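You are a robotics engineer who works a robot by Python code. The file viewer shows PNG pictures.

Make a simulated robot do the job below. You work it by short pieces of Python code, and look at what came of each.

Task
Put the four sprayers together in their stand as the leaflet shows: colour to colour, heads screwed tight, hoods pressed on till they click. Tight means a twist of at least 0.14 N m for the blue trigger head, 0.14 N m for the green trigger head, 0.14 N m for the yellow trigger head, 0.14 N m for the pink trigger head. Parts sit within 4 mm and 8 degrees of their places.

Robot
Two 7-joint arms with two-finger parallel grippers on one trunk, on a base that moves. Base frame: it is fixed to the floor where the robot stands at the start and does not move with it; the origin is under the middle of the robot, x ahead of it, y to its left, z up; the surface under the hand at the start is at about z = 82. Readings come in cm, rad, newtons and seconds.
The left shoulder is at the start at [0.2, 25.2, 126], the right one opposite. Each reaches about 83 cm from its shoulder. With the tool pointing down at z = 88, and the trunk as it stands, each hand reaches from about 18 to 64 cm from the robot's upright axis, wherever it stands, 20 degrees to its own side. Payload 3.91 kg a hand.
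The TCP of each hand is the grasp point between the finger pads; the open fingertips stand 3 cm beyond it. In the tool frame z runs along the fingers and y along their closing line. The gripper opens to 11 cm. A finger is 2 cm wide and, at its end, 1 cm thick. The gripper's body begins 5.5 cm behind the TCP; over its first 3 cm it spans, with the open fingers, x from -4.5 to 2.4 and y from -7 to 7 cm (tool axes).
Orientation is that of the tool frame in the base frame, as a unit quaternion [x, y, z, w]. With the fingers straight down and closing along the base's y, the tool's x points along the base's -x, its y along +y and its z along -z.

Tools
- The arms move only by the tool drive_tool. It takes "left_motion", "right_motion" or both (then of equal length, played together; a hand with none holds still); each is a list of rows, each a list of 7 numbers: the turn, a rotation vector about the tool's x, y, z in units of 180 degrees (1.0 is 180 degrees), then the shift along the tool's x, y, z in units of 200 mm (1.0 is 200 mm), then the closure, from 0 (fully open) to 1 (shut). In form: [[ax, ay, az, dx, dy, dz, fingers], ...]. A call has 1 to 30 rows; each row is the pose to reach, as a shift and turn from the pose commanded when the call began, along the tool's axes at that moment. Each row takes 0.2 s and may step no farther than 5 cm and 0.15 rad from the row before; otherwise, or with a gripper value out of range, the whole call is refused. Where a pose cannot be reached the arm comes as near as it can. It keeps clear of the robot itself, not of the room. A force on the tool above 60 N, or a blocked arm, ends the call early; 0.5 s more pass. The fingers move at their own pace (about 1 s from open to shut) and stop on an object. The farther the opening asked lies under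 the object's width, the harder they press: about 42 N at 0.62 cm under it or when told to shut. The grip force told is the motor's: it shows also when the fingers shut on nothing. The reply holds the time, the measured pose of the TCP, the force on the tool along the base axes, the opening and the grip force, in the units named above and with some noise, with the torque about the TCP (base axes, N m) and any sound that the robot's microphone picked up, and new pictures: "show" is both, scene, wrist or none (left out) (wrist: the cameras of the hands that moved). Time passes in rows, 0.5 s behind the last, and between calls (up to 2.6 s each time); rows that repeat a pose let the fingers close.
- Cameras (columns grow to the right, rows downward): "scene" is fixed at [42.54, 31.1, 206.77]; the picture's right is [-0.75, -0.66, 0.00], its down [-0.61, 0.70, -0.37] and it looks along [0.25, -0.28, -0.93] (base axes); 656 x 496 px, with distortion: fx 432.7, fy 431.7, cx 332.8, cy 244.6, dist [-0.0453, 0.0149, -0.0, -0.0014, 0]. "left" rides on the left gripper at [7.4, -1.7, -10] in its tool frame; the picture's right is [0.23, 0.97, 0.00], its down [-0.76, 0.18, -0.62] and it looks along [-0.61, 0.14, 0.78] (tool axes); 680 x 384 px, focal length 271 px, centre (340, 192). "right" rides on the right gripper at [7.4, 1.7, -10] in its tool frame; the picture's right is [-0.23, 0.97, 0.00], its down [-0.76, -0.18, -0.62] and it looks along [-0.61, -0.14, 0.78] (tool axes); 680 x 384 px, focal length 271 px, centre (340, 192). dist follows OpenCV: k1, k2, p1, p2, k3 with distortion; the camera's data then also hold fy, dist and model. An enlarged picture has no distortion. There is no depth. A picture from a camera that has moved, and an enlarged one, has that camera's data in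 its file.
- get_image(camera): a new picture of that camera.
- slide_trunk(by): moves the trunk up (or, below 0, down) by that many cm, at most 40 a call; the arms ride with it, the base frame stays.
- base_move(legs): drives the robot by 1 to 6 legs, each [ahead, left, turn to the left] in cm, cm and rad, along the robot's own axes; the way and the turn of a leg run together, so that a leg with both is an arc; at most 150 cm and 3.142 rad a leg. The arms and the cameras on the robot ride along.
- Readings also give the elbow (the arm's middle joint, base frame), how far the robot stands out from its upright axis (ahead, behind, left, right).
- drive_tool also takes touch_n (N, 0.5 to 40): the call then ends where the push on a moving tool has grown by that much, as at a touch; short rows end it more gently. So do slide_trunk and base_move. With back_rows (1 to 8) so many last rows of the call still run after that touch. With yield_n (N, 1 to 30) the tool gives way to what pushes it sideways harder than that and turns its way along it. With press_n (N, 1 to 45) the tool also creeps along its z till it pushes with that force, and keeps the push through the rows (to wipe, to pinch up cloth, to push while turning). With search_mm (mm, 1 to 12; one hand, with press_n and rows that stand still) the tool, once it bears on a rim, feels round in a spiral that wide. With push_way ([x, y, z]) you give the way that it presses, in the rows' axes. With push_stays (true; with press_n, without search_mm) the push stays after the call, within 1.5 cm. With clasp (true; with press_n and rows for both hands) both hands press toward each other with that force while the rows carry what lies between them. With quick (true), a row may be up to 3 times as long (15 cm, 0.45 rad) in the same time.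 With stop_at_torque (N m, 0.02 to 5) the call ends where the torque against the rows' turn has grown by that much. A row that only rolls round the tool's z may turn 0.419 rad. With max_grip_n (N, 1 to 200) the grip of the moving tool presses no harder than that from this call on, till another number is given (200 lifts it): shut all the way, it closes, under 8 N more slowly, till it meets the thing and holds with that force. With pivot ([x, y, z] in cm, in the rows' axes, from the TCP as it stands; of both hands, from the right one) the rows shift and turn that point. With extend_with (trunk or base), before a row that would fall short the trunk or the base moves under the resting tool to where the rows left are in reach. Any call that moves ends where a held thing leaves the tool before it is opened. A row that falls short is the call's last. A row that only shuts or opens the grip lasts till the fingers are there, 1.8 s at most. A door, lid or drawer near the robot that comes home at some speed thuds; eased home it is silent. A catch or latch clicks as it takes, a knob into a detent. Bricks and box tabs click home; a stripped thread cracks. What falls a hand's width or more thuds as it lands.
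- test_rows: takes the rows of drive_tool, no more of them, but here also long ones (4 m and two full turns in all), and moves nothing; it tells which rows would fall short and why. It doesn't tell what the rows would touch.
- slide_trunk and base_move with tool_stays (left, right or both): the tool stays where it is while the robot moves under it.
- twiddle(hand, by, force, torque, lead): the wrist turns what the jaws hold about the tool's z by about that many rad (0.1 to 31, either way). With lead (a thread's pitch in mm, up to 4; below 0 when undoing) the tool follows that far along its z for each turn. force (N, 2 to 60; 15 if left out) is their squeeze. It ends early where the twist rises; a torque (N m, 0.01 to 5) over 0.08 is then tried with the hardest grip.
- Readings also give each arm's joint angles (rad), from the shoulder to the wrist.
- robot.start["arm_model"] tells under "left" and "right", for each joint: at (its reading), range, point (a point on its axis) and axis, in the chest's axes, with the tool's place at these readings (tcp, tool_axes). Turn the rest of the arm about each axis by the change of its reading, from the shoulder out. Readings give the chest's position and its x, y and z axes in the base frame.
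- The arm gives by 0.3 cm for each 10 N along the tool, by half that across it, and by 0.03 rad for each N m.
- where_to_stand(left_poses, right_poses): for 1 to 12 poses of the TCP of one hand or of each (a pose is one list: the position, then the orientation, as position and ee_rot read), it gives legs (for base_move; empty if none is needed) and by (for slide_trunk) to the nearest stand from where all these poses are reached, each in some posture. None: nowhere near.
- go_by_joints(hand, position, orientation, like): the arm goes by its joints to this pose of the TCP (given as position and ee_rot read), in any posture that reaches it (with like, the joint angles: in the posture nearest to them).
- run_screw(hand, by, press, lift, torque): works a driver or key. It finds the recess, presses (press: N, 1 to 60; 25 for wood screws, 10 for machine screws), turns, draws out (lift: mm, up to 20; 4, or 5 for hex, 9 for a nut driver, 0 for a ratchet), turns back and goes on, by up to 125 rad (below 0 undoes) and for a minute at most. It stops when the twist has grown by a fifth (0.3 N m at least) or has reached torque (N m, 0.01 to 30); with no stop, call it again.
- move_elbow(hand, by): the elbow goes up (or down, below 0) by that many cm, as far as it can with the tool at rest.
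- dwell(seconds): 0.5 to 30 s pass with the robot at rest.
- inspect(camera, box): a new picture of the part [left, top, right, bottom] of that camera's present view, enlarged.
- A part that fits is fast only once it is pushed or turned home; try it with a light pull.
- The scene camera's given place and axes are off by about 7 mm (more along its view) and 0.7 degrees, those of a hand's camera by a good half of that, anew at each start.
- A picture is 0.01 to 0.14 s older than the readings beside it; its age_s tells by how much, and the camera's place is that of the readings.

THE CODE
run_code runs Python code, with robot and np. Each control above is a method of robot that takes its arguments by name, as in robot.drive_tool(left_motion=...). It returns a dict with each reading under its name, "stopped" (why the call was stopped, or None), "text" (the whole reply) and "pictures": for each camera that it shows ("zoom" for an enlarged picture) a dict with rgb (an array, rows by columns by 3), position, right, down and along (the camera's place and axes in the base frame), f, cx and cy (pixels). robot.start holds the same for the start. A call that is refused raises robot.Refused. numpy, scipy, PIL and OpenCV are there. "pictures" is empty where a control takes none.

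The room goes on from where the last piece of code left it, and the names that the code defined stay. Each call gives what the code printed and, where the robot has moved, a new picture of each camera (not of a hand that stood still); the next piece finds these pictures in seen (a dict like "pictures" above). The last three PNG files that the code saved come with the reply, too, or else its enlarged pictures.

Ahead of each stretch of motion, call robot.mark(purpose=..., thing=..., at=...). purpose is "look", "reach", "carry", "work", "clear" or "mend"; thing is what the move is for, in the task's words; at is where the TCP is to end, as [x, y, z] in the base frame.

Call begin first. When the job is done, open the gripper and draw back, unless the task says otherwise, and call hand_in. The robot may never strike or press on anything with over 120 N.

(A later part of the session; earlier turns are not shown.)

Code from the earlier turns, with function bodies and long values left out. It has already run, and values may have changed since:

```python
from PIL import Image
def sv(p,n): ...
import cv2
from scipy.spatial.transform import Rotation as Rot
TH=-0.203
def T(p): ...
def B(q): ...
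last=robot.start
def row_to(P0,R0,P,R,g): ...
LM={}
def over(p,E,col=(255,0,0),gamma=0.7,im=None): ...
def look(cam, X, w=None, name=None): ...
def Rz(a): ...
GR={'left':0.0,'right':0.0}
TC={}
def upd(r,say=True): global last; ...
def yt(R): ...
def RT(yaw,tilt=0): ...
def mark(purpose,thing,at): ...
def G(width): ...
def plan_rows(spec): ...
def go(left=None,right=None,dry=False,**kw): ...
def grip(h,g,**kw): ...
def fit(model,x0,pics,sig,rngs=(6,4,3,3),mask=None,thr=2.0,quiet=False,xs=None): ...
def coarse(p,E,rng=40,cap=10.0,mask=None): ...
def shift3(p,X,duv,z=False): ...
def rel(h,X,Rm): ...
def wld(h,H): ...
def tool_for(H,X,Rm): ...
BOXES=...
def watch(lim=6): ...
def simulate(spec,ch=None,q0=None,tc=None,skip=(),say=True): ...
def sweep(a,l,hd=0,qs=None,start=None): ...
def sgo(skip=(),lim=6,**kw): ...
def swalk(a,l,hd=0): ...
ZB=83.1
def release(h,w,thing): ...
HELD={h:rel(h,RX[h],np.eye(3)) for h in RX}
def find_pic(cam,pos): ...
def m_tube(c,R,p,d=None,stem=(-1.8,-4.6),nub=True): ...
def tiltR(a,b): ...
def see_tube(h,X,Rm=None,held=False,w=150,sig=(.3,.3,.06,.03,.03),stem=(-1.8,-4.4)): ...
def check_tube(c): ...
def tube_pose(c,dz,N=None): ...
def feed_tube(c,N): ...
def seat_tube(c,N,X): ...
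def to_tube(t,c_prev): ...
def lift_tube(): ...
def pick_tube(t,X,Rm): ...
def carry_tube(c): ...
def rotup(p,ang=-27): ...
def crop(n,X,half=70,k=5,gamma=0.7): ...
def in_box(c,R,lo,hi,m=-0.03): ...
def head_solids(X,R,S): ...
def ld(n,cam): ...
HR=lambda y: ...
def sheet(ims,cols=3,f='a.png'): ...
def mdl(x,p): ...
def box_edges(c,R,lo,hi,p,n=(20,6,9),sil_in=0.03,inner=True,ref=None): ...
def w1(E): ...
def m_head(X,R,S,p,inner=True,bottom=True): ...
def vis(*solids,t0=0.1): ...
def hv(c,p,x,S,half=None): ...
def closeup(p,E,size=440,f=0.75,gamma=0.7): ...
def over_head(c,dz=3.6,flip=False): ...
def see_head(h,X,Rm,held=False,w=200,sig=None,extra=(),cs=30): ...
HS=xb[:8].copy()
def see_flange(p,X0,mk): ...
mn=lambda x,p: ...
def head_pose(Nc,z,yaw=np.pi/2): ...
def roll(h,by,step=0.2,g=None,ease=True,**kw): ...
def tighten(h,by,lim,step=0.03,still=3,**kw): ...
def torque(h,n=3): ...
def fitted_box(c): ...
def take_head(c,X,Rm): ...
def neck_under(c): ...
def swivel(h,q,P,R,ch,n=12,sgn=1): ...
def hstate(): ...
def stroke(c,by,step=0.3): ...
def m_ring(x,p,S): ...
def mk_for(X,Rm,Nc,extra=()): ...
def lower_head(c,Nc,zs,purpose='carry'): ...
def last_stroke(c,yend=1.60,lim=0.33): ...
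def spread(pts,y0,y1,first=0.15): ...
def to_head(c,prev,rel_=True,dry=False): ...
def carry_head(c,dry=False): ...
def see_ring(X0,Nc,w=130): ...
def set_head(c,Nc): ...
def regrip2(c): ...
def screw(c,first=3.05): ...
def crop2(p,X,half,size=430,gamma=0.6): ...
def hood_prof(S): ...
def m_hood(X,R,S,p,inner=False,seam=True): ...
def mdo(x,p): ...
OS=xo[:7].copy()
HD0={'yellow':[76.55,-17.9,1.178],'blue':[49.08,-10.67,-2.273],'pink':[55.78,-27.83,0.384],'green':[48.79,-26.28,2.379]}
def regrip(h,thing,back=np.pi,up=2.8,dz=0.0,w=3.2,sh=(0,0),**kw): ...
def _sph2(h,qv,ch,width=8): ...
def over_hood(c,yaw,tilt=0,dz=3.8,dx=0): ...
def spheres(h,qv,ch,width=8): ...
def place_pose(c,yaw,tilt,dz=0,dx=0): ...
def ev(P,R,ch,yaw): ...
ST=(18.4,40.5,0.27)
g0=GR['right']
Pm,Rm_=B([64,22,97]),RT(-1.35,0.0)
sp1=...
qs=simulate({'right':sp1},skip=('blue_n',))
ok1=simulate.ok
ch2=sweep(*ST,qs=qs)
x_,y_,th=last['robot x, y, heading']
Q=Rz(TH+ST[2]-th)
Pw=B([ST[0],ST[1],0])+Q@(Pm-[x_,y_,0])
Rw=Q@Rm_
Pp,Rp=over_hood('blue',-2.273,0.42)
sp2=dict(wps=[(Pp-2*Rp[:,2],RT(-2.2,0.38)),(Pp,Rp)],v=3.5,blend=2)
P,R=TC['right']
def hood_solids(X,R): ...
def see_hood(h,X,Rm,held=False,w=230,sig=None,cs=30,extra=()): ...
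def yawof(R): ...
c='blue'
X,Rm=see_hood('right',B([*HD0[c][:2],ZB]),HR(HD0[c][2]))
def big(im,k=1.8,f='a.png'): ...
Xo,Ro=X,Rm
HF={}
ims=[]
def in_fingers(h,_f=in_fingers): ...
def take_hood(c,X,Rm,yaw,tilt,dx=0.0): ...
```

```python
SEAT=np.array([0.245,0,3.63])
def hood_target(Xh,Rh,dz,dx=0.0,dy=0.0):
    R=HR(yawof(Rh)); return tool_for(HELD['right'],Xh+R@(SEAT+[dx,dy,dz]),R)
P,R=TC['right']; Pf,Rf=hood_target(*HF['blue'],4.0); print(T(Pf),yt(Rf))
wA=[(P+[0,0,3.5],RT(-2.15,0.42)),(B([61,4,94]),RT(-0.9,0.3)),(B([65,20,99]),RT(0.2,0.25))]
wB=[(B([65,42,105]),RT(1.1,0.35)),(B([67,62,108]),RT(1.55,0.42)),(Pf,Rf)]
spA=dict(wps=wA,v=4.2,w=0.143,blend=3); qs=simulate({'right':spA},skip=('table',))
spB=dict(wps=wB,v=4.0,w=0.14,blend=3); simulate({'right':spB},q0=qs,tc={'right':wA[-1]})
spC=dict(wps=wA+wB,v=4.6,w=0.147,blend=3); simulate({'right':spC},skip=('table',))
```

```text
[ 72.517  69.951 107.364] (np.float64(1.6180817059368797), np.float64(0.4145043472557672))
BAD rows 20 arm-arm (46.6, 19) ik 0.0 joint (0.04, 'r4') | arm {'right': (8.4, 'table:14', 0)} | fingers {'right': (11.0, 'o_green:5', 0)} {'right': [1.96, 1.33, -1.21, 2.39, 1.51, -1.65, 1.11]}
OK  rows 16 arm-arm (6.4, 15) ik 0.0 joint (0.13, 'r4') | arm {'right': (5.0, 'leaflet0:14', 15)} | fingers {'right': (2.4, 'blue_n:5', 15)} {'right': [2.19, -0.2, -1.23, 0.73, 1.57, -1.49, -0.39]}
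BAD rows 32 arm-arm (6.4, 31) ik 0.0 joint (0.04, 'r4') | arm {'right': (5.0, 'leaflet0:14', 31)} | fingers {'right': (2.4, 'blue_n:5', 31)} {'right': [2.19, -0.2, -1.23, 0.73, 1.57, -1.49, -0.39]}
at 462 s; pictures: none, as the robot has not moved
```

```python
wA=[(P+[0,0,3.5],RT(-2.15,0.42)),(B([65,3,95]),RT(-0.9,0.28)),(B([69,19,102]),RT(0.2,0.25))]
wB=[(B([69,33,107.3]),RT(0.9,0.35)),(B([70,58,108]),RT(1.5,0.42)),(Pf,Rf)]
spA=dict(wps=wA,v=4.2,w=0.143,blend=3); qs=simulate({'right':spA},skip=('table',)); ok=simulate.ok
spB=dict(wps=wB,v=4.0,w=0.14,blend=3); simulate({'right':spB},q0=qs,tc={'right':wA[-1]})
assert ok and simulate.ok
mark('carry','blue hood',Pf-[0,0,4]); sgo(right=spA,skip=('table',)); sgo(right=spB)
def look_pair(c,w=200,cs=20):
    Xo,Ro=wld('right',HELD['right']); Xo,Ro=see_hood('right',Xo,Ro,held=True,cs=6,sig=[.2,.2,.1,.01,.01,.01]); im1=see_hood.im; print(rel('right',Xo,Ro)[0])
    Xh,Rh=see_head('right',*HF[c],w=w,extra=hood_solids(Xo,Ro),cs=cs,sig=[.3,.3,.08,.003,.003,.015]); 
    Image.fromarray(np.vstack([cv2.resize(i,None,fx=1.6,fy=1.6,interpolation=cv2.INTER_CUBIC) for i in (im1,see_head.im)])).save('a.png')
    d=Rh.T@(Xo-Xh)-SEAT; print('hood from its seat (along, across, up)',d.round(3),'yaw %.3f'%(yawof(Ro)-yawof(Rh))); return Xo,Ro,Xh,Rh
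Xo,Ro,Xh,Rh=look_pair('blue')
```

```text
OK  rows 20 arm-arm (47.4, 19) ik 0.0 joint (0.14, 'r4') | arm {'right': (8.4, 'table:14', 0)} | fingers {'right': (11.0, 'o_green:5', 0)} {'right': [2.01, 1.29, -1.18, 2.22, 1.54, -1.71, 0.99]}
OK  rows 17 arm-arm (6.4, 16) ik 0.0 joint (0.2, 'r2') | arm {'right': (5.0, 'leaflet0:14', 16)} | fingers {'right': (2.4, 'blue_n:5', 16)} {'right': [2.19, -0.2, -1.23, 0.74, 1.57, -1.49, -0.39]}
t=466.2 stopped: None | base [18.4 40.8] 0.275
  left [ 57.26  78.02 103.89] yaw/tilt 1.846 -0.281 w 5.57 g 0.0 F [-1.0, 0.1, -0.5] M [-0.04, -0.03, -0.02] q [ 2.18  1.02 -1.37  1.89 -1.25  1.6  -0.65] elb [ 30.  98. 114.]
  right [ 69.03  19.05 102.05] yaw/tilt 0.201 0.249 w 2.2 g 42.1 F [-0.1, -0.2, -0.4] M [-0.03, 0.03, -0.01] q [ 1.97  1.28 -1.14  2.22  1.54 -1.72  0.99] elb [ 52.  -9. 111.]
  >> right joints allow a turn about the tool's z of: [1.92, -3.84]
  >> stops so far: 1
t=470.1 stopped: None | base [18.4 40.8] 0.275
  left [ 57.27  78.01 103.89] yaw/tilt 1.846 -0.281 w 5.57 g 0.1 F [-1.2, 0.5, 0.0] M [0.0, -0.04, 0.01] q [ 2.18  1.02 -1.37  1.89 -1.25  1.61 -0.65] elb [ 30.  98. 114.]
  right [ 72.53  69.95 107.4 ] yaw/tilt 1.614 0.417 w 2.2 g 42.0 F [-0.6, -1.3, 0.2] M [0.03, 0.03, 0.01] q [ 2.18 -0.21 -1.2   0.74  1.54 -1.5  -0.39] elb [ 60.  36. 116.]
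  >> right joints allow a turn about the tool's z of: [3.316, -2.618]
  >> stops so far: 1
  hood [ 72.466  71.151 103.89 ] yaw 1.622 lean [ 0.001 -0.002  1.   ] good 0.18
[0.323 0.013 3.698]
  head [72.392 70.845 96.228] yaw 1.636 lean [-0.  0.  1.] good 0.37
hood from its seat (along, across, up) [ 0.055 -0.095  4.033] yaw -0.013
at 470 s; pictures: scene, right, a.png
```

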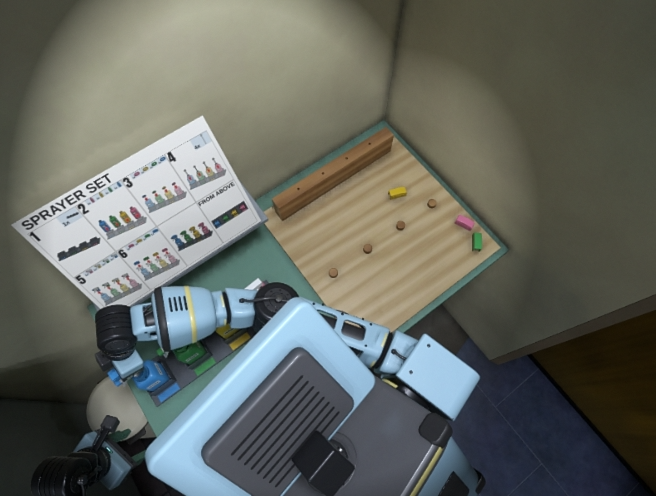

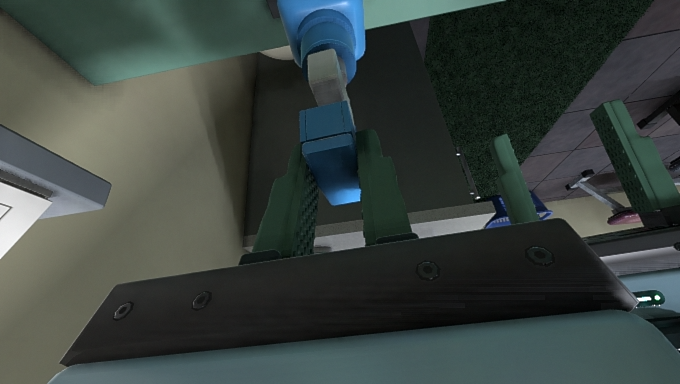

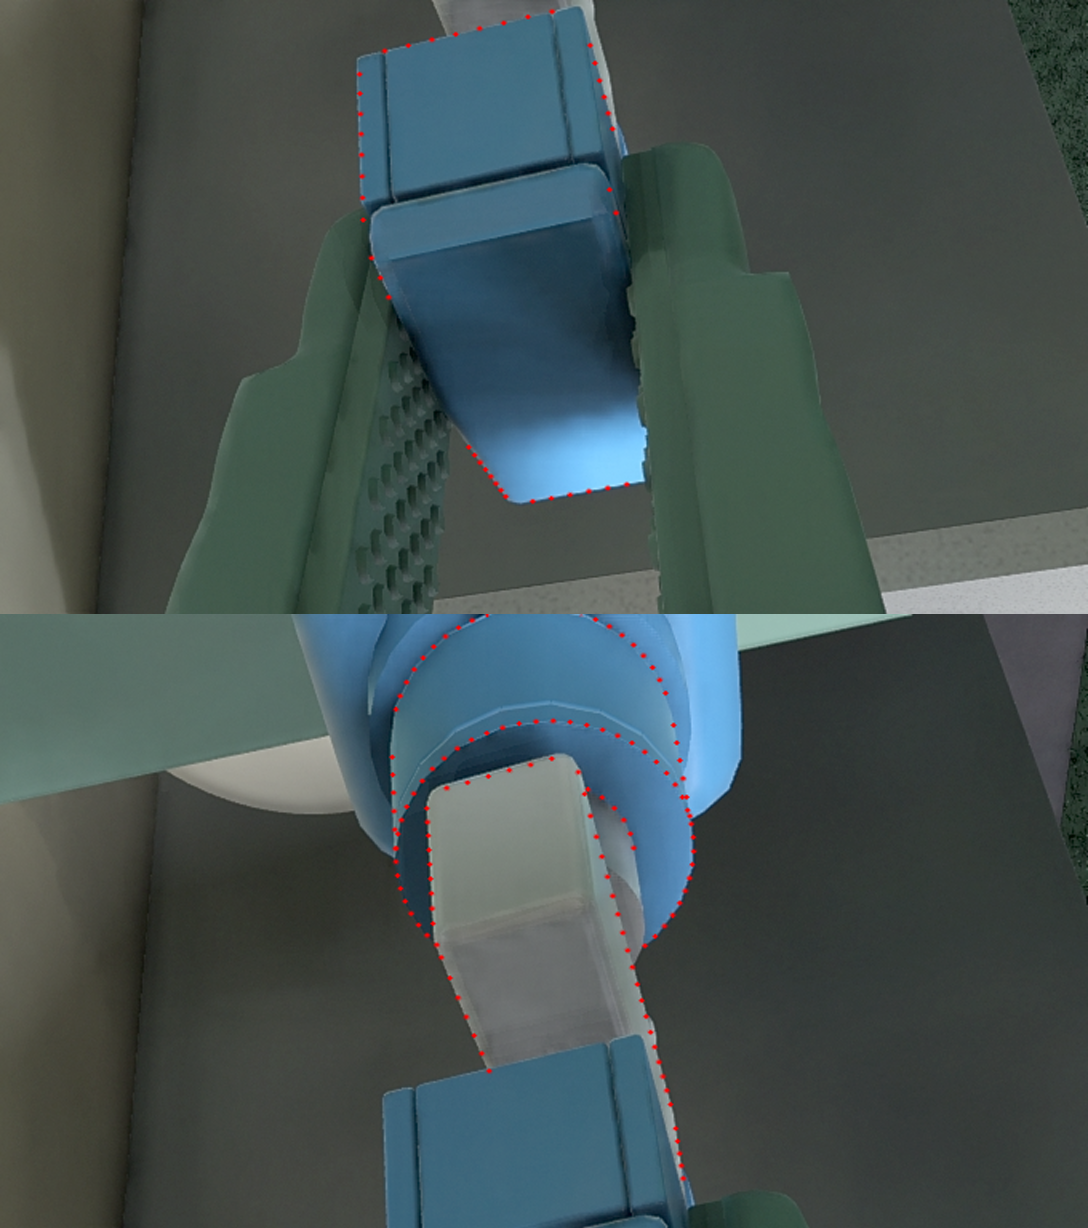

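```python
def square_held(Xo,Ro):
    Hp,Hr=rel('right',Xo,Ro); y=np.array([0,np.sign(Hr[1,1]),0]); x_=Hr[:,0]*[1,0,1]; x_/=np.linalg.norm(x_)
    HELD['right']=(Hp*[1,0,1],np.c_[x_,y,np.cross(x_,y)])
square_held(Xo,Ro); HF[c]=(Xh,HR(1.632))
mark('carry','blue hood',hood_target(*HF[c],0)[0]); sgo(right=dict(wps=[hood_target(*HF[c],2.25,-0.15)],v=0.9),skip=(c+'_n',))
Xo,Ro,Xh,Rh=look_pair('blue')
```

```text
t=471.2 stopped: None | base [18.4 40.8] 0.275
  left [ 57.27  78.03 103.88] yaw/tilt 1.846 -0.281 w 5.57 g 0.0 F [0.4, -0.3, 0.1] M [0.0, -0.01, -0.03] q [ 2.18  1.02 -1.37  1.89 -1.25  1.61 -0.65] elb [ 30.  98. 114.]
  right [ 72.41  69.9  105.57] yaw/tilt 1.637 0.417 w 2.2 g 42.0 F [-0.5, 0.2, 0.4] M [0.03, -0.03, -0.02] q [ 2.14 -0.18 -1.2   0.79  1.52 -1.49 -0.39] elb [ 60.  35. 115.]
  >> right joints allow a turn about the tool's z of: [3.316, -2.618]
  >> stops so far: 1
  hood [ 72.312  71.08  102.069] yaw 1.640 lean [-0.    -0.002  1.   ] good 0.18
[0.333 0.017 3.682]
  head [72.293 71.024 96.222] yaw 1.632 lean [-0.  0.  1.] good 0.31
hood from its seat (along, across, up) [-0.191 -0.023  2.217] yaw 0.008
at 471 s; pictures: scene, right, a.png
```

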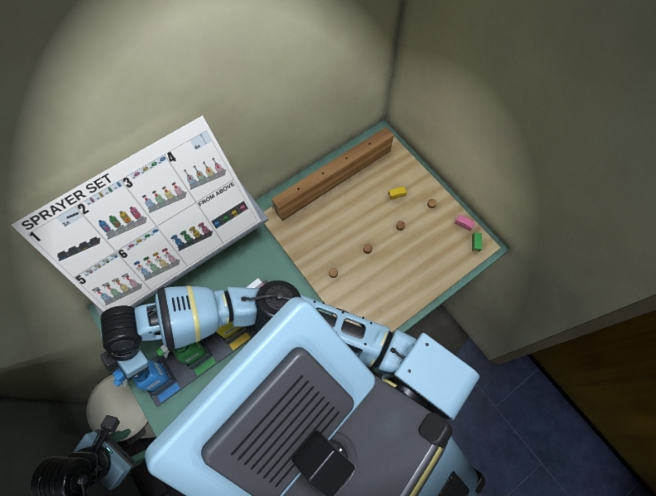

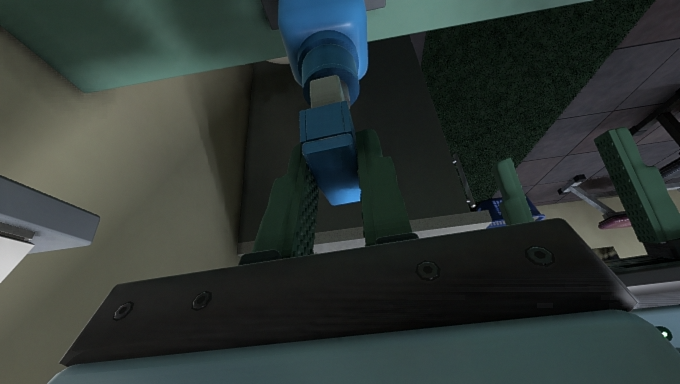

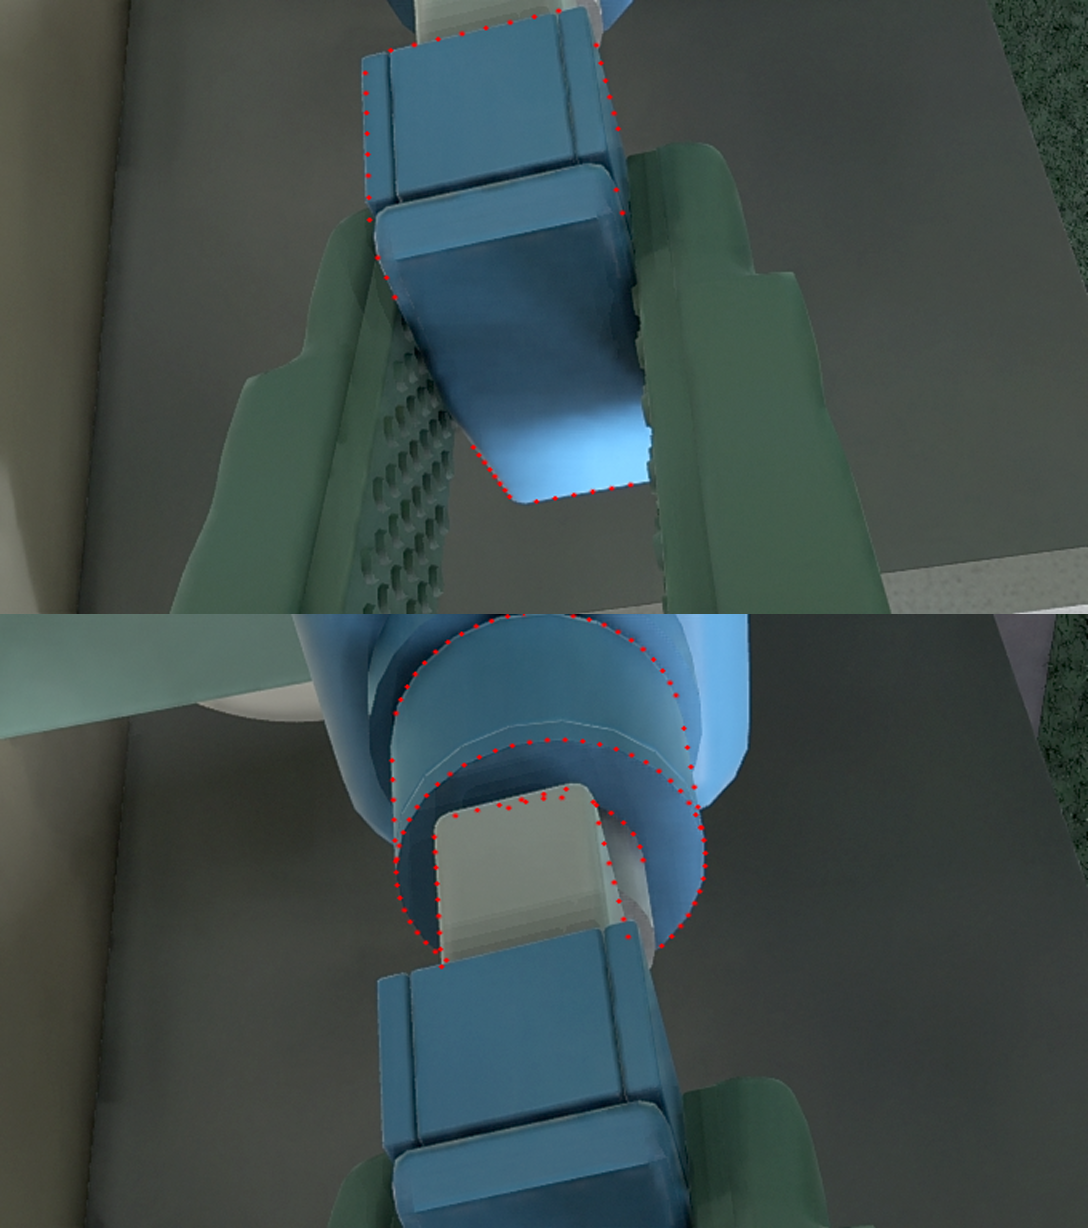

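```python
def hood_state(c):
    Xo,Ro=wld('right',HELD['right']); Xh,Rh=HF[c]; d=Rh.T@(Xo-Xh)-SEAT; print('hood from its seat',d.round(2)); return d
def lower_hood(c,purpose='carry',pre=(),touch=4):
    d=hood_state(c); mark(purpose,c+' hood',hood_target(*HF[c],0)[0]); P,R=TC['right']; rows=[]
    for z in list(pre)+list(np.arange(min(d[2],2.1)-0.1,-0.45,-0.16)):
        Pt,Rt=hood_target(*HF[c],z,np.interp(z,[0.9,1.5],[-0.02,min(d[0],-0.15)])); rows.append([float(v) for v in row_to(P,R,Pt,Rt,1.0)])
    upd(robot.drive_tool(right_motion=rows,touch_n=touch)); return hood_state(c)
square_held(Xo,Ro); HF[c]=(Xh,HR(1.633)); d=lower_hood(c)
big(look('right',HF[c][0]+[0,0,3.5],200)['rgb'],1.6)
```

```text
hood from its seat [-0.19 -0.04  2.22]
t=474.7 stopped: stopped in row 15 (right hand): the force on the tool changed by as much as was asked; the commanded pose now lies on the row's line, as far along as the tool got | base [18.4 40.8] 0.275
  left [ 57.27  78.03 103.88] yaw/tilt 1.846 -0.281 w 5.57 g 0.0 F [-0.3, -1.0, 0.0] M [0.02, 0.0, -0.02] q [ 2.18  1.02 -1.37  1.89 -1.25  1.61 -0.65] elb [ 30.  98. 114.]
  right [ 72.29  70.04 103.59] yaw/tilt 1.629 0.411 w 2.2 g 42.5 F [-0.1, -0.3, -1.2] M [0.05, -0.08, 0.03] q [ 2.12 -0.18 -1.25  0.81  1.54 -1.45 -0.38] elb [ 60.  35. 114.]
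  >> right joints allow a turn about the tool's z of: [3.316, -2.618]
  >> heard: snap
  >> stops so far: 1
  >> stopped in row 15 (right hand): the force on the tool changed by as much as was asked; the commanded pose now lies on the row's line, as far along as the tool got
hood from its seat [-0.06  0.08  0.23]
at 475 s; pictures: scene, right, a.png
```

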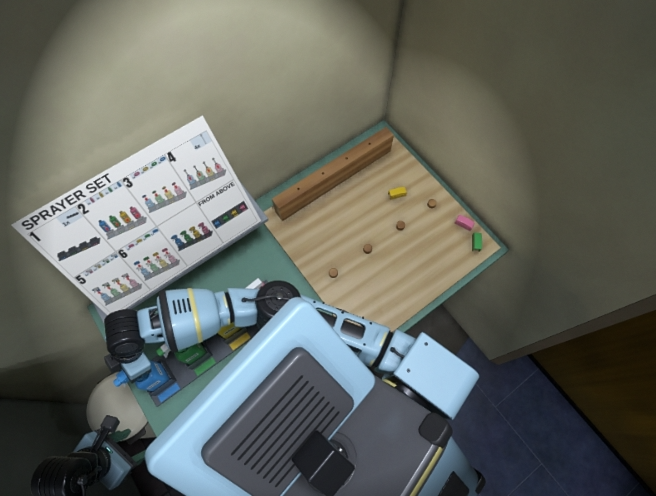

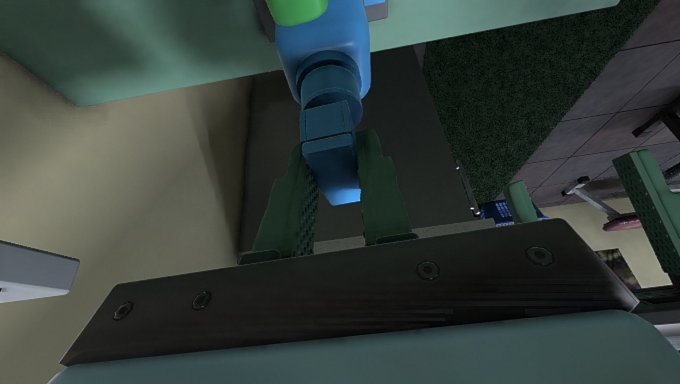

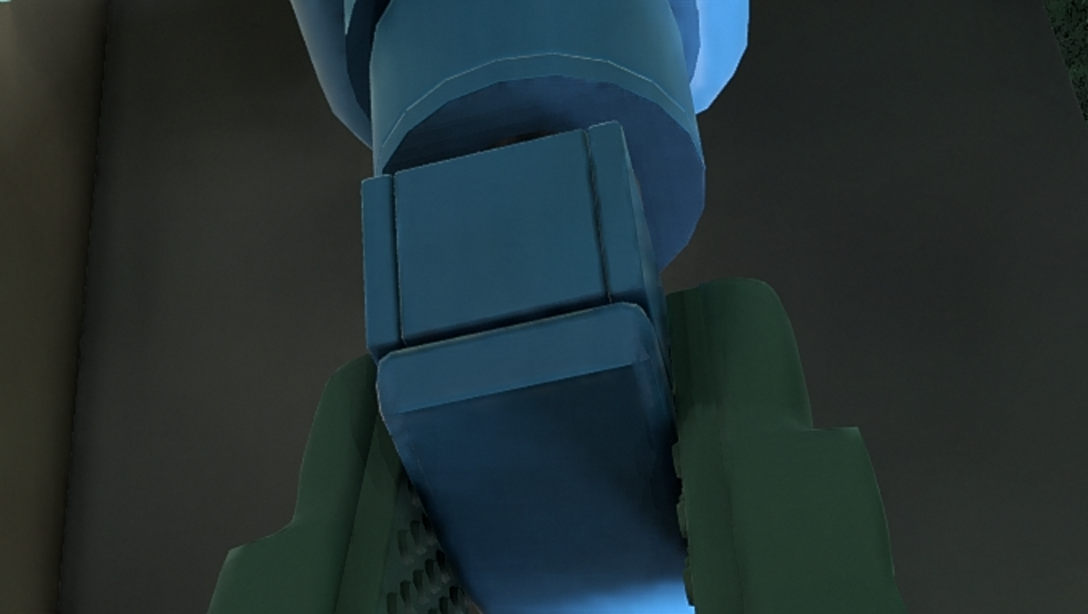

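```python
def seat_check(c):
    Xo,Ro=wld('right',HELD['right']); Xo,Ro=see_hood('right',Xo,Ro,held=True,cs=6,sig=[.2,.2,.1,.01,.01,.01])
    # the head is fitted along the hood's own up axis only, so the height is what is measured
    Rh=Ro; Xh0=Xo-Rh@SEAT; p=look('right',Xh0+[0,0,1.5],200); mk=vis(in_fingers('right'),*hood_solids(Xo,Ro),*head_solids(Xh0,Rh,HS))
    f=lambda x,p:m_head(Xh0+Rh@x,Rh,HS,p,inner=False)
    x=fit(f,[0,0,0],[p],[.02,.1,.4],rngs=(10,6,4,3),mask=mk,thr=0.8); E=f(x,p); seat_check.im=over(p,E[mk(p,E,None)]); print('head z %.2f, hood above its seat %.2f'%((Xh0+Rh@x)[2],-x[2])); return x
seat_check(c); big(seat_check.im,1.6); r=robot.dwell(seconds=1.0); print(r['right_mean force'])
```

```text
hood [ 72.188  71.174 100.097] yaw 1.631 lean [0.003 0.006 1.   ] good 0.19
  fit n=80 good=0.24 med=0.45 [ 0.002 -0.027 -0.054]
head z 96.41, hood above its seat 0.05
[0.39, 0.43, -1.12]
at 476 s; pictures: scene, a.png
```

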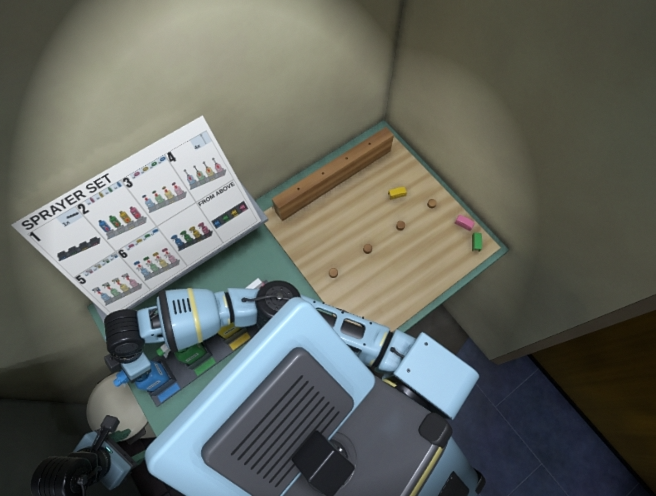

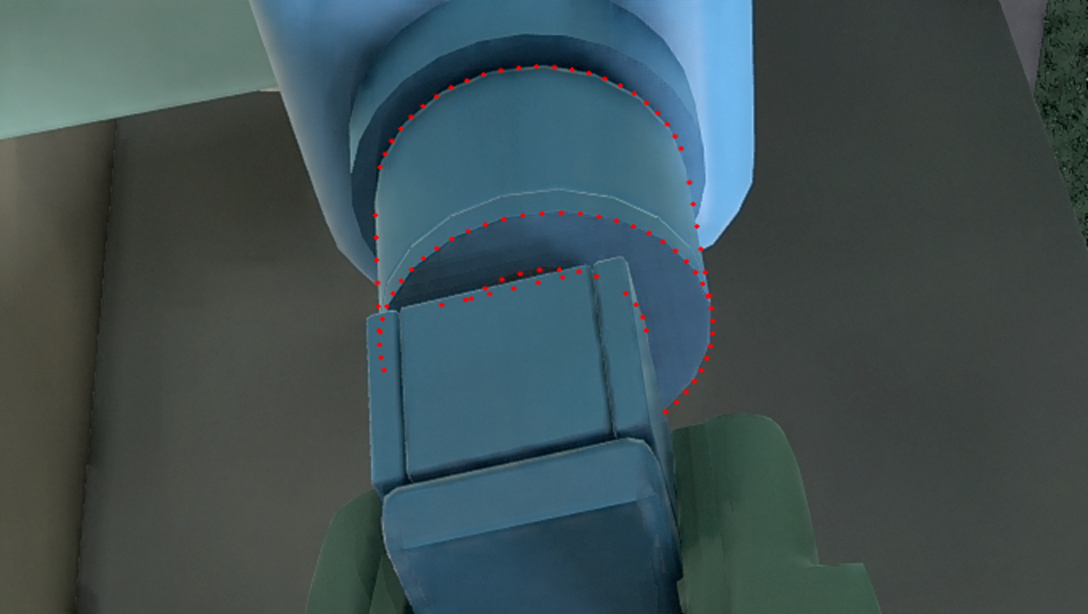

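```python
def vmove(h,dzs,**kw):
    P,R=TC[h]; return upd(robot.drive_tool(**{h+'_motion':[[0,0,0,*map(float,R.T@[0,0,z]/20),GR[h]] for z in dzs]},**kw))
mark('work','blue hood',TC['right'][0]-[0,0,0.3]); r=vmove('right',[-0.15,-0.3,-0.45,-0.55,-0.55,-0.55]); print(r['right_mean force']); hood_state(c); seat_check(c); big(seat_check.im,1.6)
```

```text
t=477.0 stopped: None | base [18.4 40.8] 0.275
  left [ 57.22  77.98 103.9 ] yaw/tilt 1.846 -0.281 w 5.57 g 0.0 F [-0.3, 0.4, 0.7] M [0.01, 0.03, -0.01] q [ 2.18  1.02 -1.37  1.89 -1.25  1.61 -0.65] elb [ 30.  98. 114.]
  right [ 72.43  69.97 103.53] yaw/tilt 1.629 0.416 w 2.2 g 42.2 F [1.1, -0.1, 9.2] M [0.06, -0.05, -0.02] q [ 2.12 -0.17 -1.25  0.82  1.54 -1.44 -0.38] elb [ 60.  35. 114.]
  >> right joints allow a turn about the tool's z of: [3.316, -2.618]
  >> stops so far: 1
[0.84, -0.65, 8.56]
hood from its seat [-0.12 -0.07  0.18]
  hood [ 72.338  71.126 100.047] yaw 1.632 lean [0.002 0.001 1.   ] good 0.19
  fit n=82 good=0.24 med=0.48 [ 0.002 -0.025 -0.058]
head z 96.36, hood above its seat 0.06
at 477 s; pictures: scene, a.png
```

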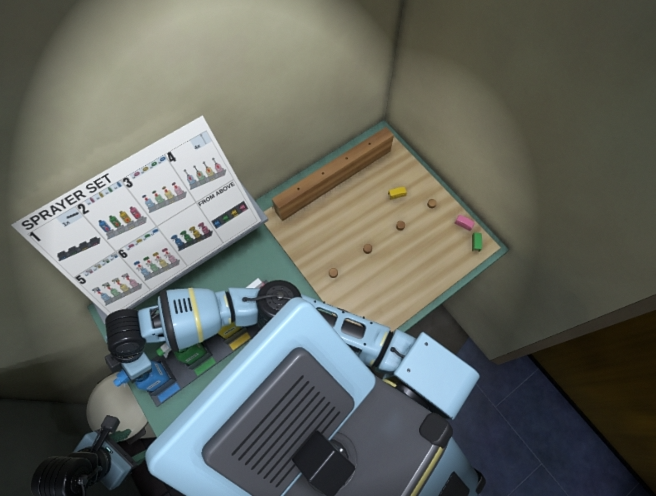

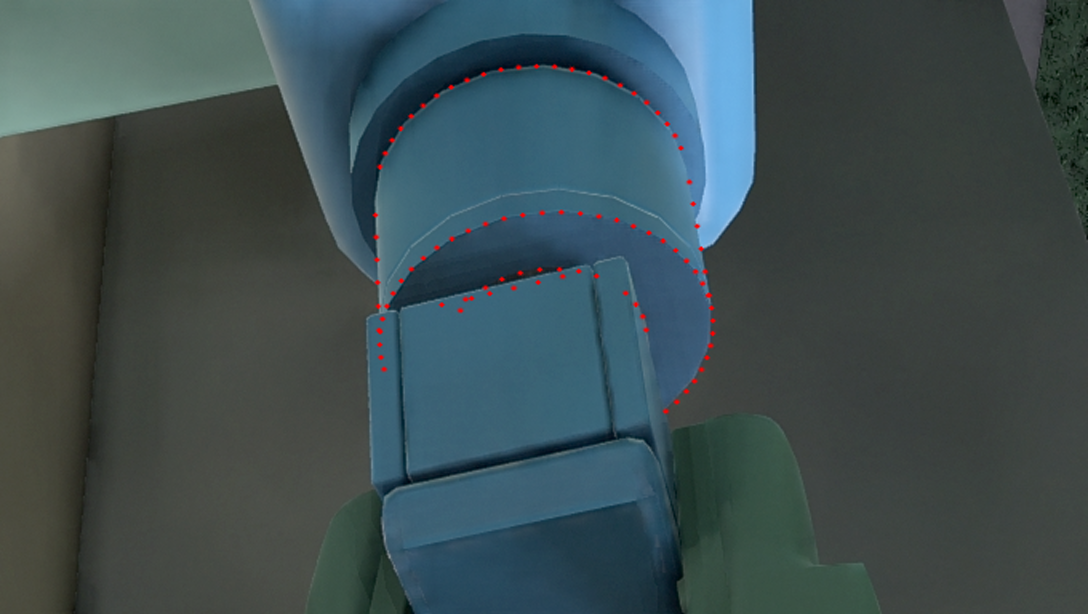

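```python
def hooded_box(c):
    n=T(LM['N1'+c]); BOXES[c+'_n']=([n[0]-2,n[1]-2.6,95],[n[0]+2,n[1]+5,102.8])
hooded_box('blue'); release('right',4.2,'blue hood')
P,R=TC['right']; c='yellow'; Pp,Rp=over_hood(c,1.178,0.25)
sp=dict(wps=[(P+[0,0,4.5],R),(B([71,30,107.3]),RT(1.45,0.35)),(B([73,8,98]),RT(1.3,0.3)),(Pp+[0,0,2.5],Rp),(Pp,Rp)],v=4.2,blend=1.8)
simulate({'right':sp},skip=('blue_n',)); mark('reach','yellow hood',Pp-[0,0,3.8]); sgo(right=sp,skip=('blue_n',))
Xo,Ro=see_hood('right',B([*HD0[c][:2],ZB]),HR(HD0[c][2])); big(see_hood.im,1.4); sv(look('scene',B([72.4,70,99]),80),'b.png')
```

```text
t=478.0 stopped: None | base [18.4 40.8] 0.275
  left [ 57.27  78.02 103.9 ] yaw/tilt 1.846 -0.281 w 5.57 g 0.0 F [-1.1, 0.3, 0.8] M [-0.03, 0.01, 0.03] q [ 2.18  1.02 -1.37  1.89 -1.25  1.61 -0.65] elb [ 30.  98. 114.]
  right [ 72.53  69.99 103.43] yaw/tilt 1.629 0.415 w 4.19 g 0.1 F [0.9, 0.1, 0.3] M [0.0, 0.02, 0.0] q [ 2.12 -0.17 -1.25  0.81  1.54 -1.44 -0.38] elb [ 61.  35. 114.]
  >> right joints allow a turn about the tool's z of: [3.316, -2.618]
  >> stops so far: 1
OK  rows 26 arm-arm (6.6, 1) ik 0.0 joint (0.21, 'r2') | arm {'right': (3.8, 'rightwall:12', 24)} | fingers {'right': (1.4, 'o_yellow:2', 25)} {'right': [1.63, 1.51, -1.16, 0.99, 1.82, -1.49, -1.45]}
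t=483.7 stopped: None | base [18.4 40.8] 0.275
  left [ 57.26  78.02 103.89] yaw/tilt 1.846 -0.281 w 5.57 g 0.2 F [-0.9, 0.3, 0.4] M [0.02, 0.0, -0.03] q [ 2.17  1.02 -1.37  1.89 -1.25  1.6  -0.65] elb [ 30.  98. 114.]
  right [ 76.31 -18.72  90.56] yaw/tilt 1.181 0.249 w 4.19 g 0.0 F [0.0, -0.1, -0.1] M [0.01, 0.0, 0.03] q [ 1.52  1.49 -1.03  0.97  1.79 -1.5  -1.45] elb [ 46. -12. 110.]
  >> right joints allow a turn about the tool's z of: [4.363, -1.396]
  >> stops so far: 1
  hood [ 76.508 -17.904  83.156] yaw 1.185 lean [ 0. -0.  1.] good 0.39
at 484 s; pictures: scene, right, a.png, b.png
```

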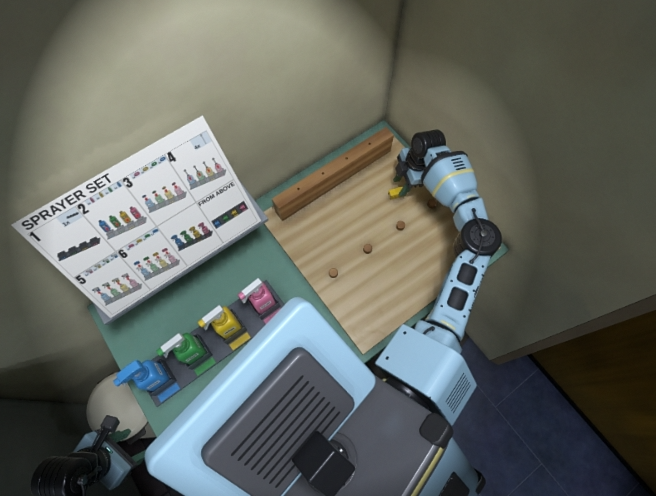

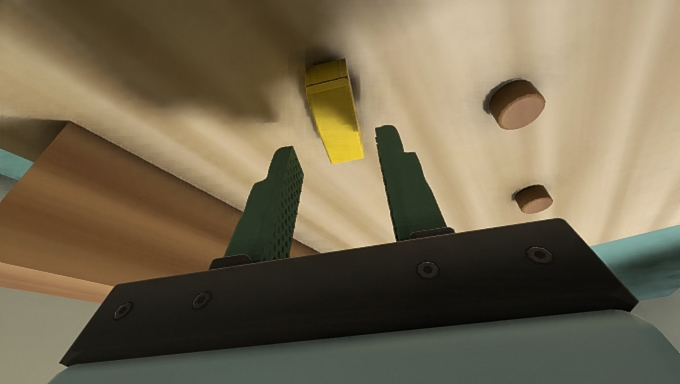

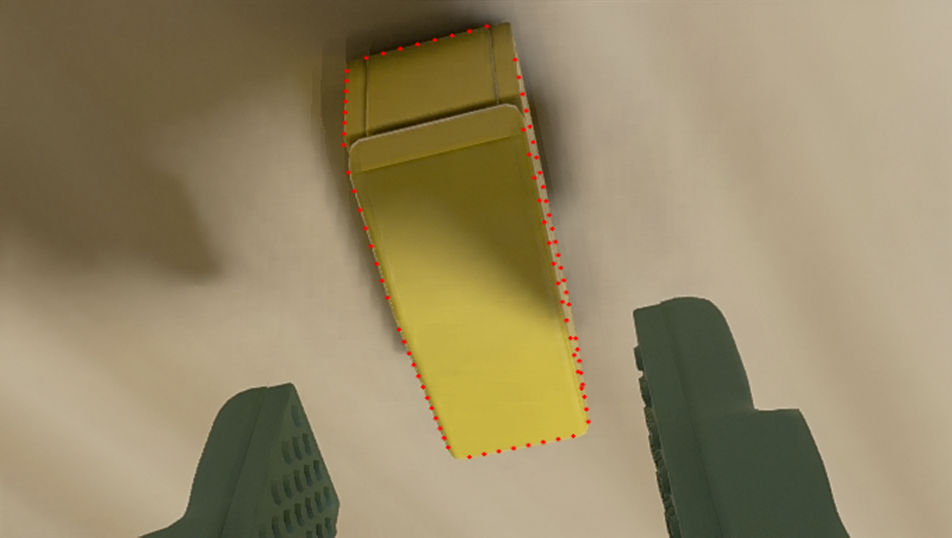

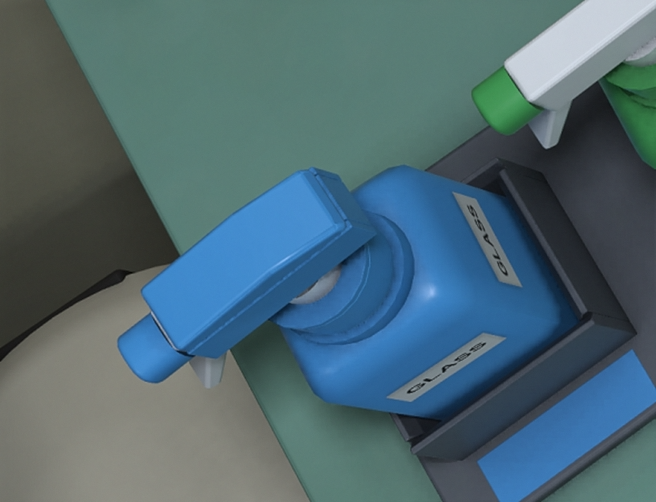

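```python
take_hood(c,Xo,Ro,yawof(Ro)-0.004,0.25); square_held(*wld('right',HELD['right']))
P,R=TC['right']; Pf,Rf=hood_target(*HF[c],4.0)
sp=dict(wps=[(P+[0,0,4],R),(B([73.5,25,107.8]),RT(1.5,0.25)),(Pf,Rf)],v=4.0,blend=3)
mark('carry','yellow hood',Pf-[0,0,4]); sgo(right=sp,skip=('table',))
Xo,Ro,Xh,Rh=look_pair(c)
```

```text
t=484.9 stopped: None | base [18.4 40.8] 0.275
  left [ 57.27  78.02 103.89] yaw/tilt 1.846 -0.281 w 5.57 g 0.1 F [-0.1, 0.2, -0.4] M [-0.02, 0.01, 0.0] q [ 2.17  1.02 -1.37  1.89 -1.25  1.6  -0.65] elb [ 30.  98. 114.]
  right [ 76.29 -18.59  86.83] yaw/tilt 1.180 0.248 w 4.19 g 0.0 F [0.8, 1.2, 0.9] M [0.01, -0.01, 0.01] q [ 1.44  1.48 -1.06  0.96  1.85 -1.41 -1.48] elb [ 46. -12. 109.]
  >> right joints allow a turn about the tool's z of: [4.363, -1.396]
  >> stops so far: 1
t=485.7 stopped: None | base [18.4 40.8] 0.275
  left [ 57.27  78.02 103.89] yaw/tilt 1.846 -0.281 w 5.57 g 0.0 F [0.7, 0.3, 0.4] M [0.0, -0.02, -0.04] q [ 2.17  1.02 -1.37  1.89 -1.25  1.6  -0.65] elb [ 30.  98. 114.]
  right [ 76.32 -18.57  86.84] yaw/tilt 1.179 0.248 w 2.18 g 42.3 F [0.0, 0.8, -0.1] M [0.0, 0.04, 0.0] q [ 1.44  1.48 -1.06  0.96  1.85 -1.41 -1.48] elb [ 46. -12. 109.]
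  >> right joints allow a turn about the tool's z of: [4.363, -1.396]
  >> stops so far: 1
  hood [ 76.621 -17.894  83.199] yaw 1.188 lean [-0.004 -0.006  1.   ] good 0.19
[ 0.175 -0.028  3.711]
t=490.3 stopped: None | base [18.4 40.8] 0.275
  left [ 57.27  78.02 103.88] yaw/tilt 1.846 -0.281 w 5.57 g 0.0 F [0.0, -0.1, 0.6] M [0.02, 0.01, 0.0] q [ 2.18  1.02 -1.37  1.89 -1.25  1.6  -0.65] elb [ 30.  98. 114.]
  right [ 72.48  47.33 107.25] yaw/tilt 1.624 0.243 w 2.18 g 42.2 F [1.4, 0.2, -0.3] M [0.01, 0.04, -0.05] q [ 2.09  0.43 -1.15  1.56  1.63 -1.76 -0.21] elb [ 65.  16. 113.]
  >> right joints allow a turn about the tool's z of: [3.142, -2.793]
  >> stops so far: 1
  hood [ 72.467  48.063 103.625] yaw 1.629 lean [-0.002 -0.002  1.   ] good 0.18
[ 0.161 -0.028  3.697]
  head [72.463 47.755 96.203] yaw 1.626 lean [-0.  0.  1.] good 0.35
hood from its seat (along, across, up) [ 0.062 -0.022  3.792] yaw 0.003
at 490 s; pictures: scene, right, a.png
```

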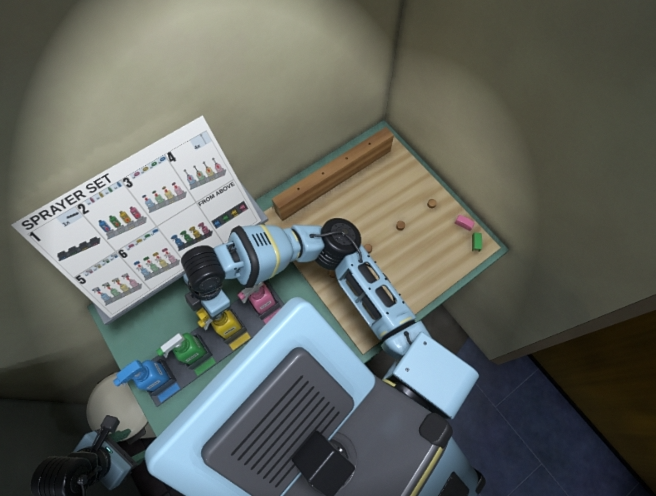

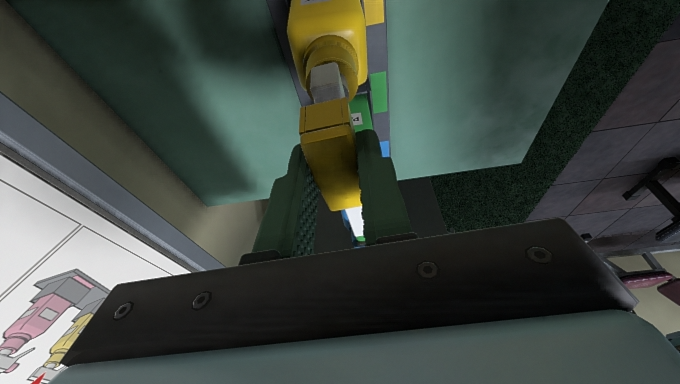

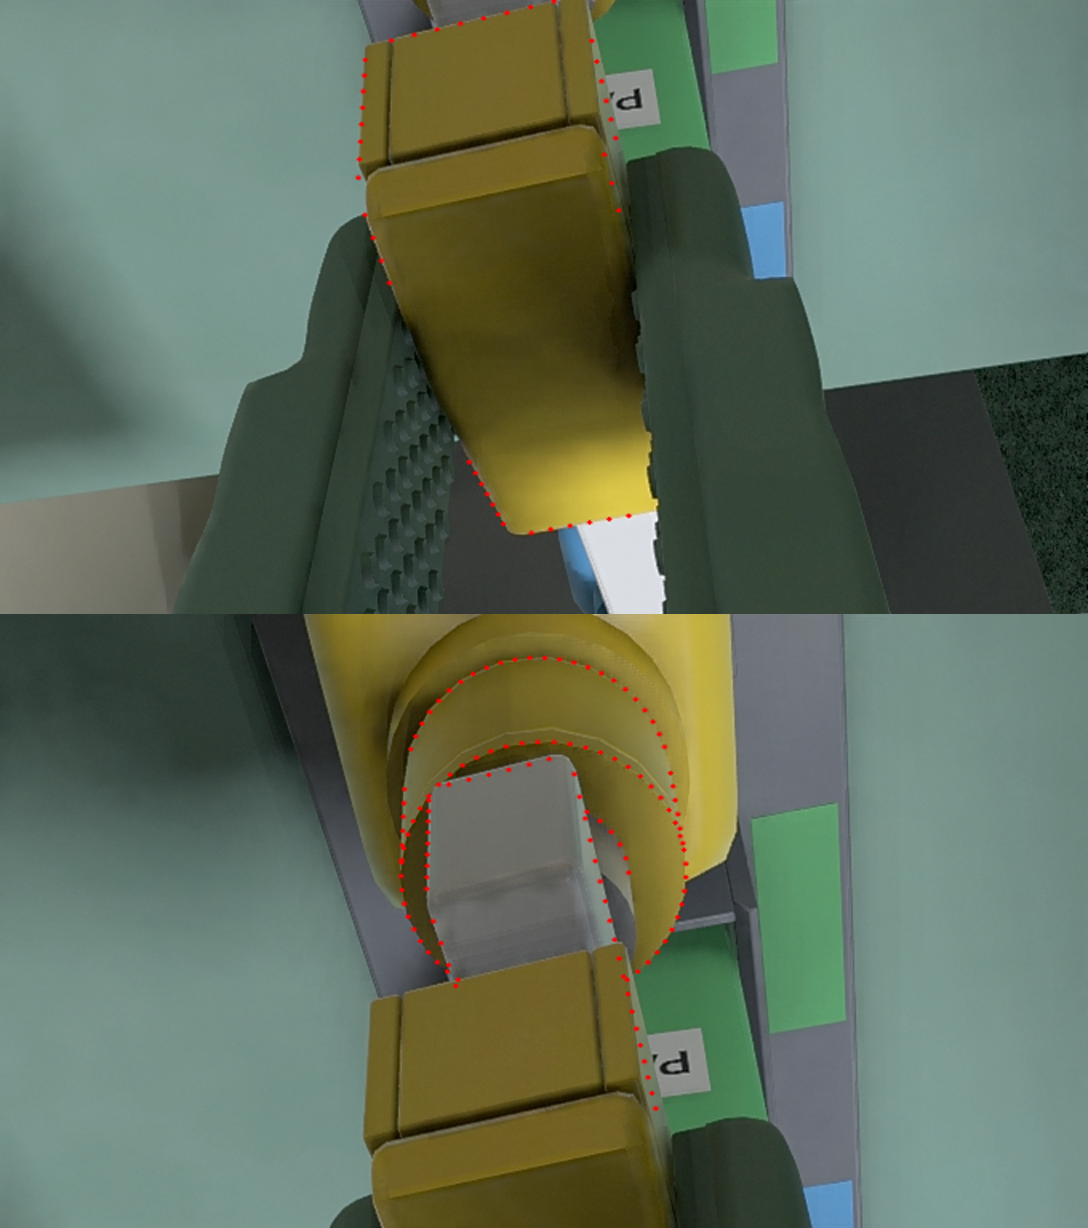

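```python
def near_hood(c,Xo,Ro,Xh,Rh,pair=None):
    square_held(Xo,Ro); HF[c]=(Xh,HR((yawof(Rh)+yawof(HF[c][1]))/2))
    mark('carry',c+' hood',hood_target(*HF[c],0)[0]); sgo(right=dict(wps=[hood_target(*HF[c],2.25,-0.15)],v=0.9),skip=(c+'_n',))
    Xo,Ro,Xh,Rh=(pair or look_pair)(c); square_held(Xo,Ro); HF[c]=(Xh,HF[c][1]); return hood_state(c)
d=near_hood(c,Xo,Ro,Xh,Rh); assert abs(d[1])<0.15 and abs(d[0]+0.15)<0.25
d=lower_hood(c); r=robot.dwell(seconds=0.8); print(r['right_mean force'])
if d[2]<0.6: seat_check(c); big(seat_check.im,1.4,'b.png')
```

```text
t=491.4 stopped: None | base [18.4 40.8] 0.275
  left [ 57.27  78.03 103.88] yaw/tilt 1.846 -0.281 w 5.57 g 0.1 F [1.7, -0.5, 0.0] M [0.02, 0.0, 0.02] q [ 2.17  1.02 -1.37  1.89 -1.25  1.6  -0.65] elb [ 30.  98. 114.]
  right [ 72.64  47.14 105.78] yaw/tilt 1.624 0.246 w 2.18 g 42.1 F [0.0, -1.2, -0.2] M [-0.02, -0.02, 0.0] q [ 2.07  0.45 -1.18  1.58  1.62 -1.72 -0.21] elb [ 65.  15. 113.]
  >> right joints allow a turn about the tool's z of: [3.142, -2.793]
  >> stops so far: 1
  hood [ 72.618  47.876 102.166] yaw 1.628 lean [-0.    -0.004  1.   ] good 0.18
[ 0.166 -0.025  3.683]
  head [72.554 47.784 96.209] yaw 1.623 lean [0. 0. 1.] good 0.36
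hood from its seat (along, across, up) [-0.157 -0.068  2.327] yaw 0.005
hood from its seat [-0.16 -0.04  2.33]
hood from its seat [-0.16 -0.04  2.33]
t=494.9 stopped: stopped in row 15 (right hand): the force on the tool changed by as much as was asked; the commanded pose now lies on the row's line, as far along as the tool got | base [18.4 40.8] 0.275
  left [ 57.27  78.03 103.88] yaw/tilt 1.846 -0.281 w 5.57 g 0.0 F [-0.1, 0.3, -0.5] M [0.02, 0.03, 0.0] q [ 2.17  1.02 -1.37  1.89 -1.25  1.6  -0.65] elb [ 30.  98. 114.]
  right [ 72.48  47.42 103.66] yaw/tilt 1.626 0.236 w 2.18 g 42.4 F [0.2, 1.1, -0.2] M [0.15, -0.09, 0.05] q [ 2.03  0.45 -1.19  1.6   1.59 -1.7  -0.21] elb [ 65.  15. 111.]
  >> right joints allow a turn about the tool's z of: [3.142, -2.793]
  >> heard: snap
  >> stops so far: 1
  >> stopped in row 15 (right hand): the force on the tool changed by as much as was asked; the commanded pose now lies on the row's line, as far along as the tool got
hood from its seat [0.1  0.09 0.2 ]
[0.56, 0.35, -0.09]
  hood [ 72.472  48.102 100.046] yaw 1.630 lean [-0.002  0.005  1.   ] good 0.13
  fit n=62 good=0.23 med=0.45 [ 0.     0.021 -0.007]
head z 96.41, hood above its seat 0.01
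at 496 s; pictures: scene, right, a.png, b.png
```

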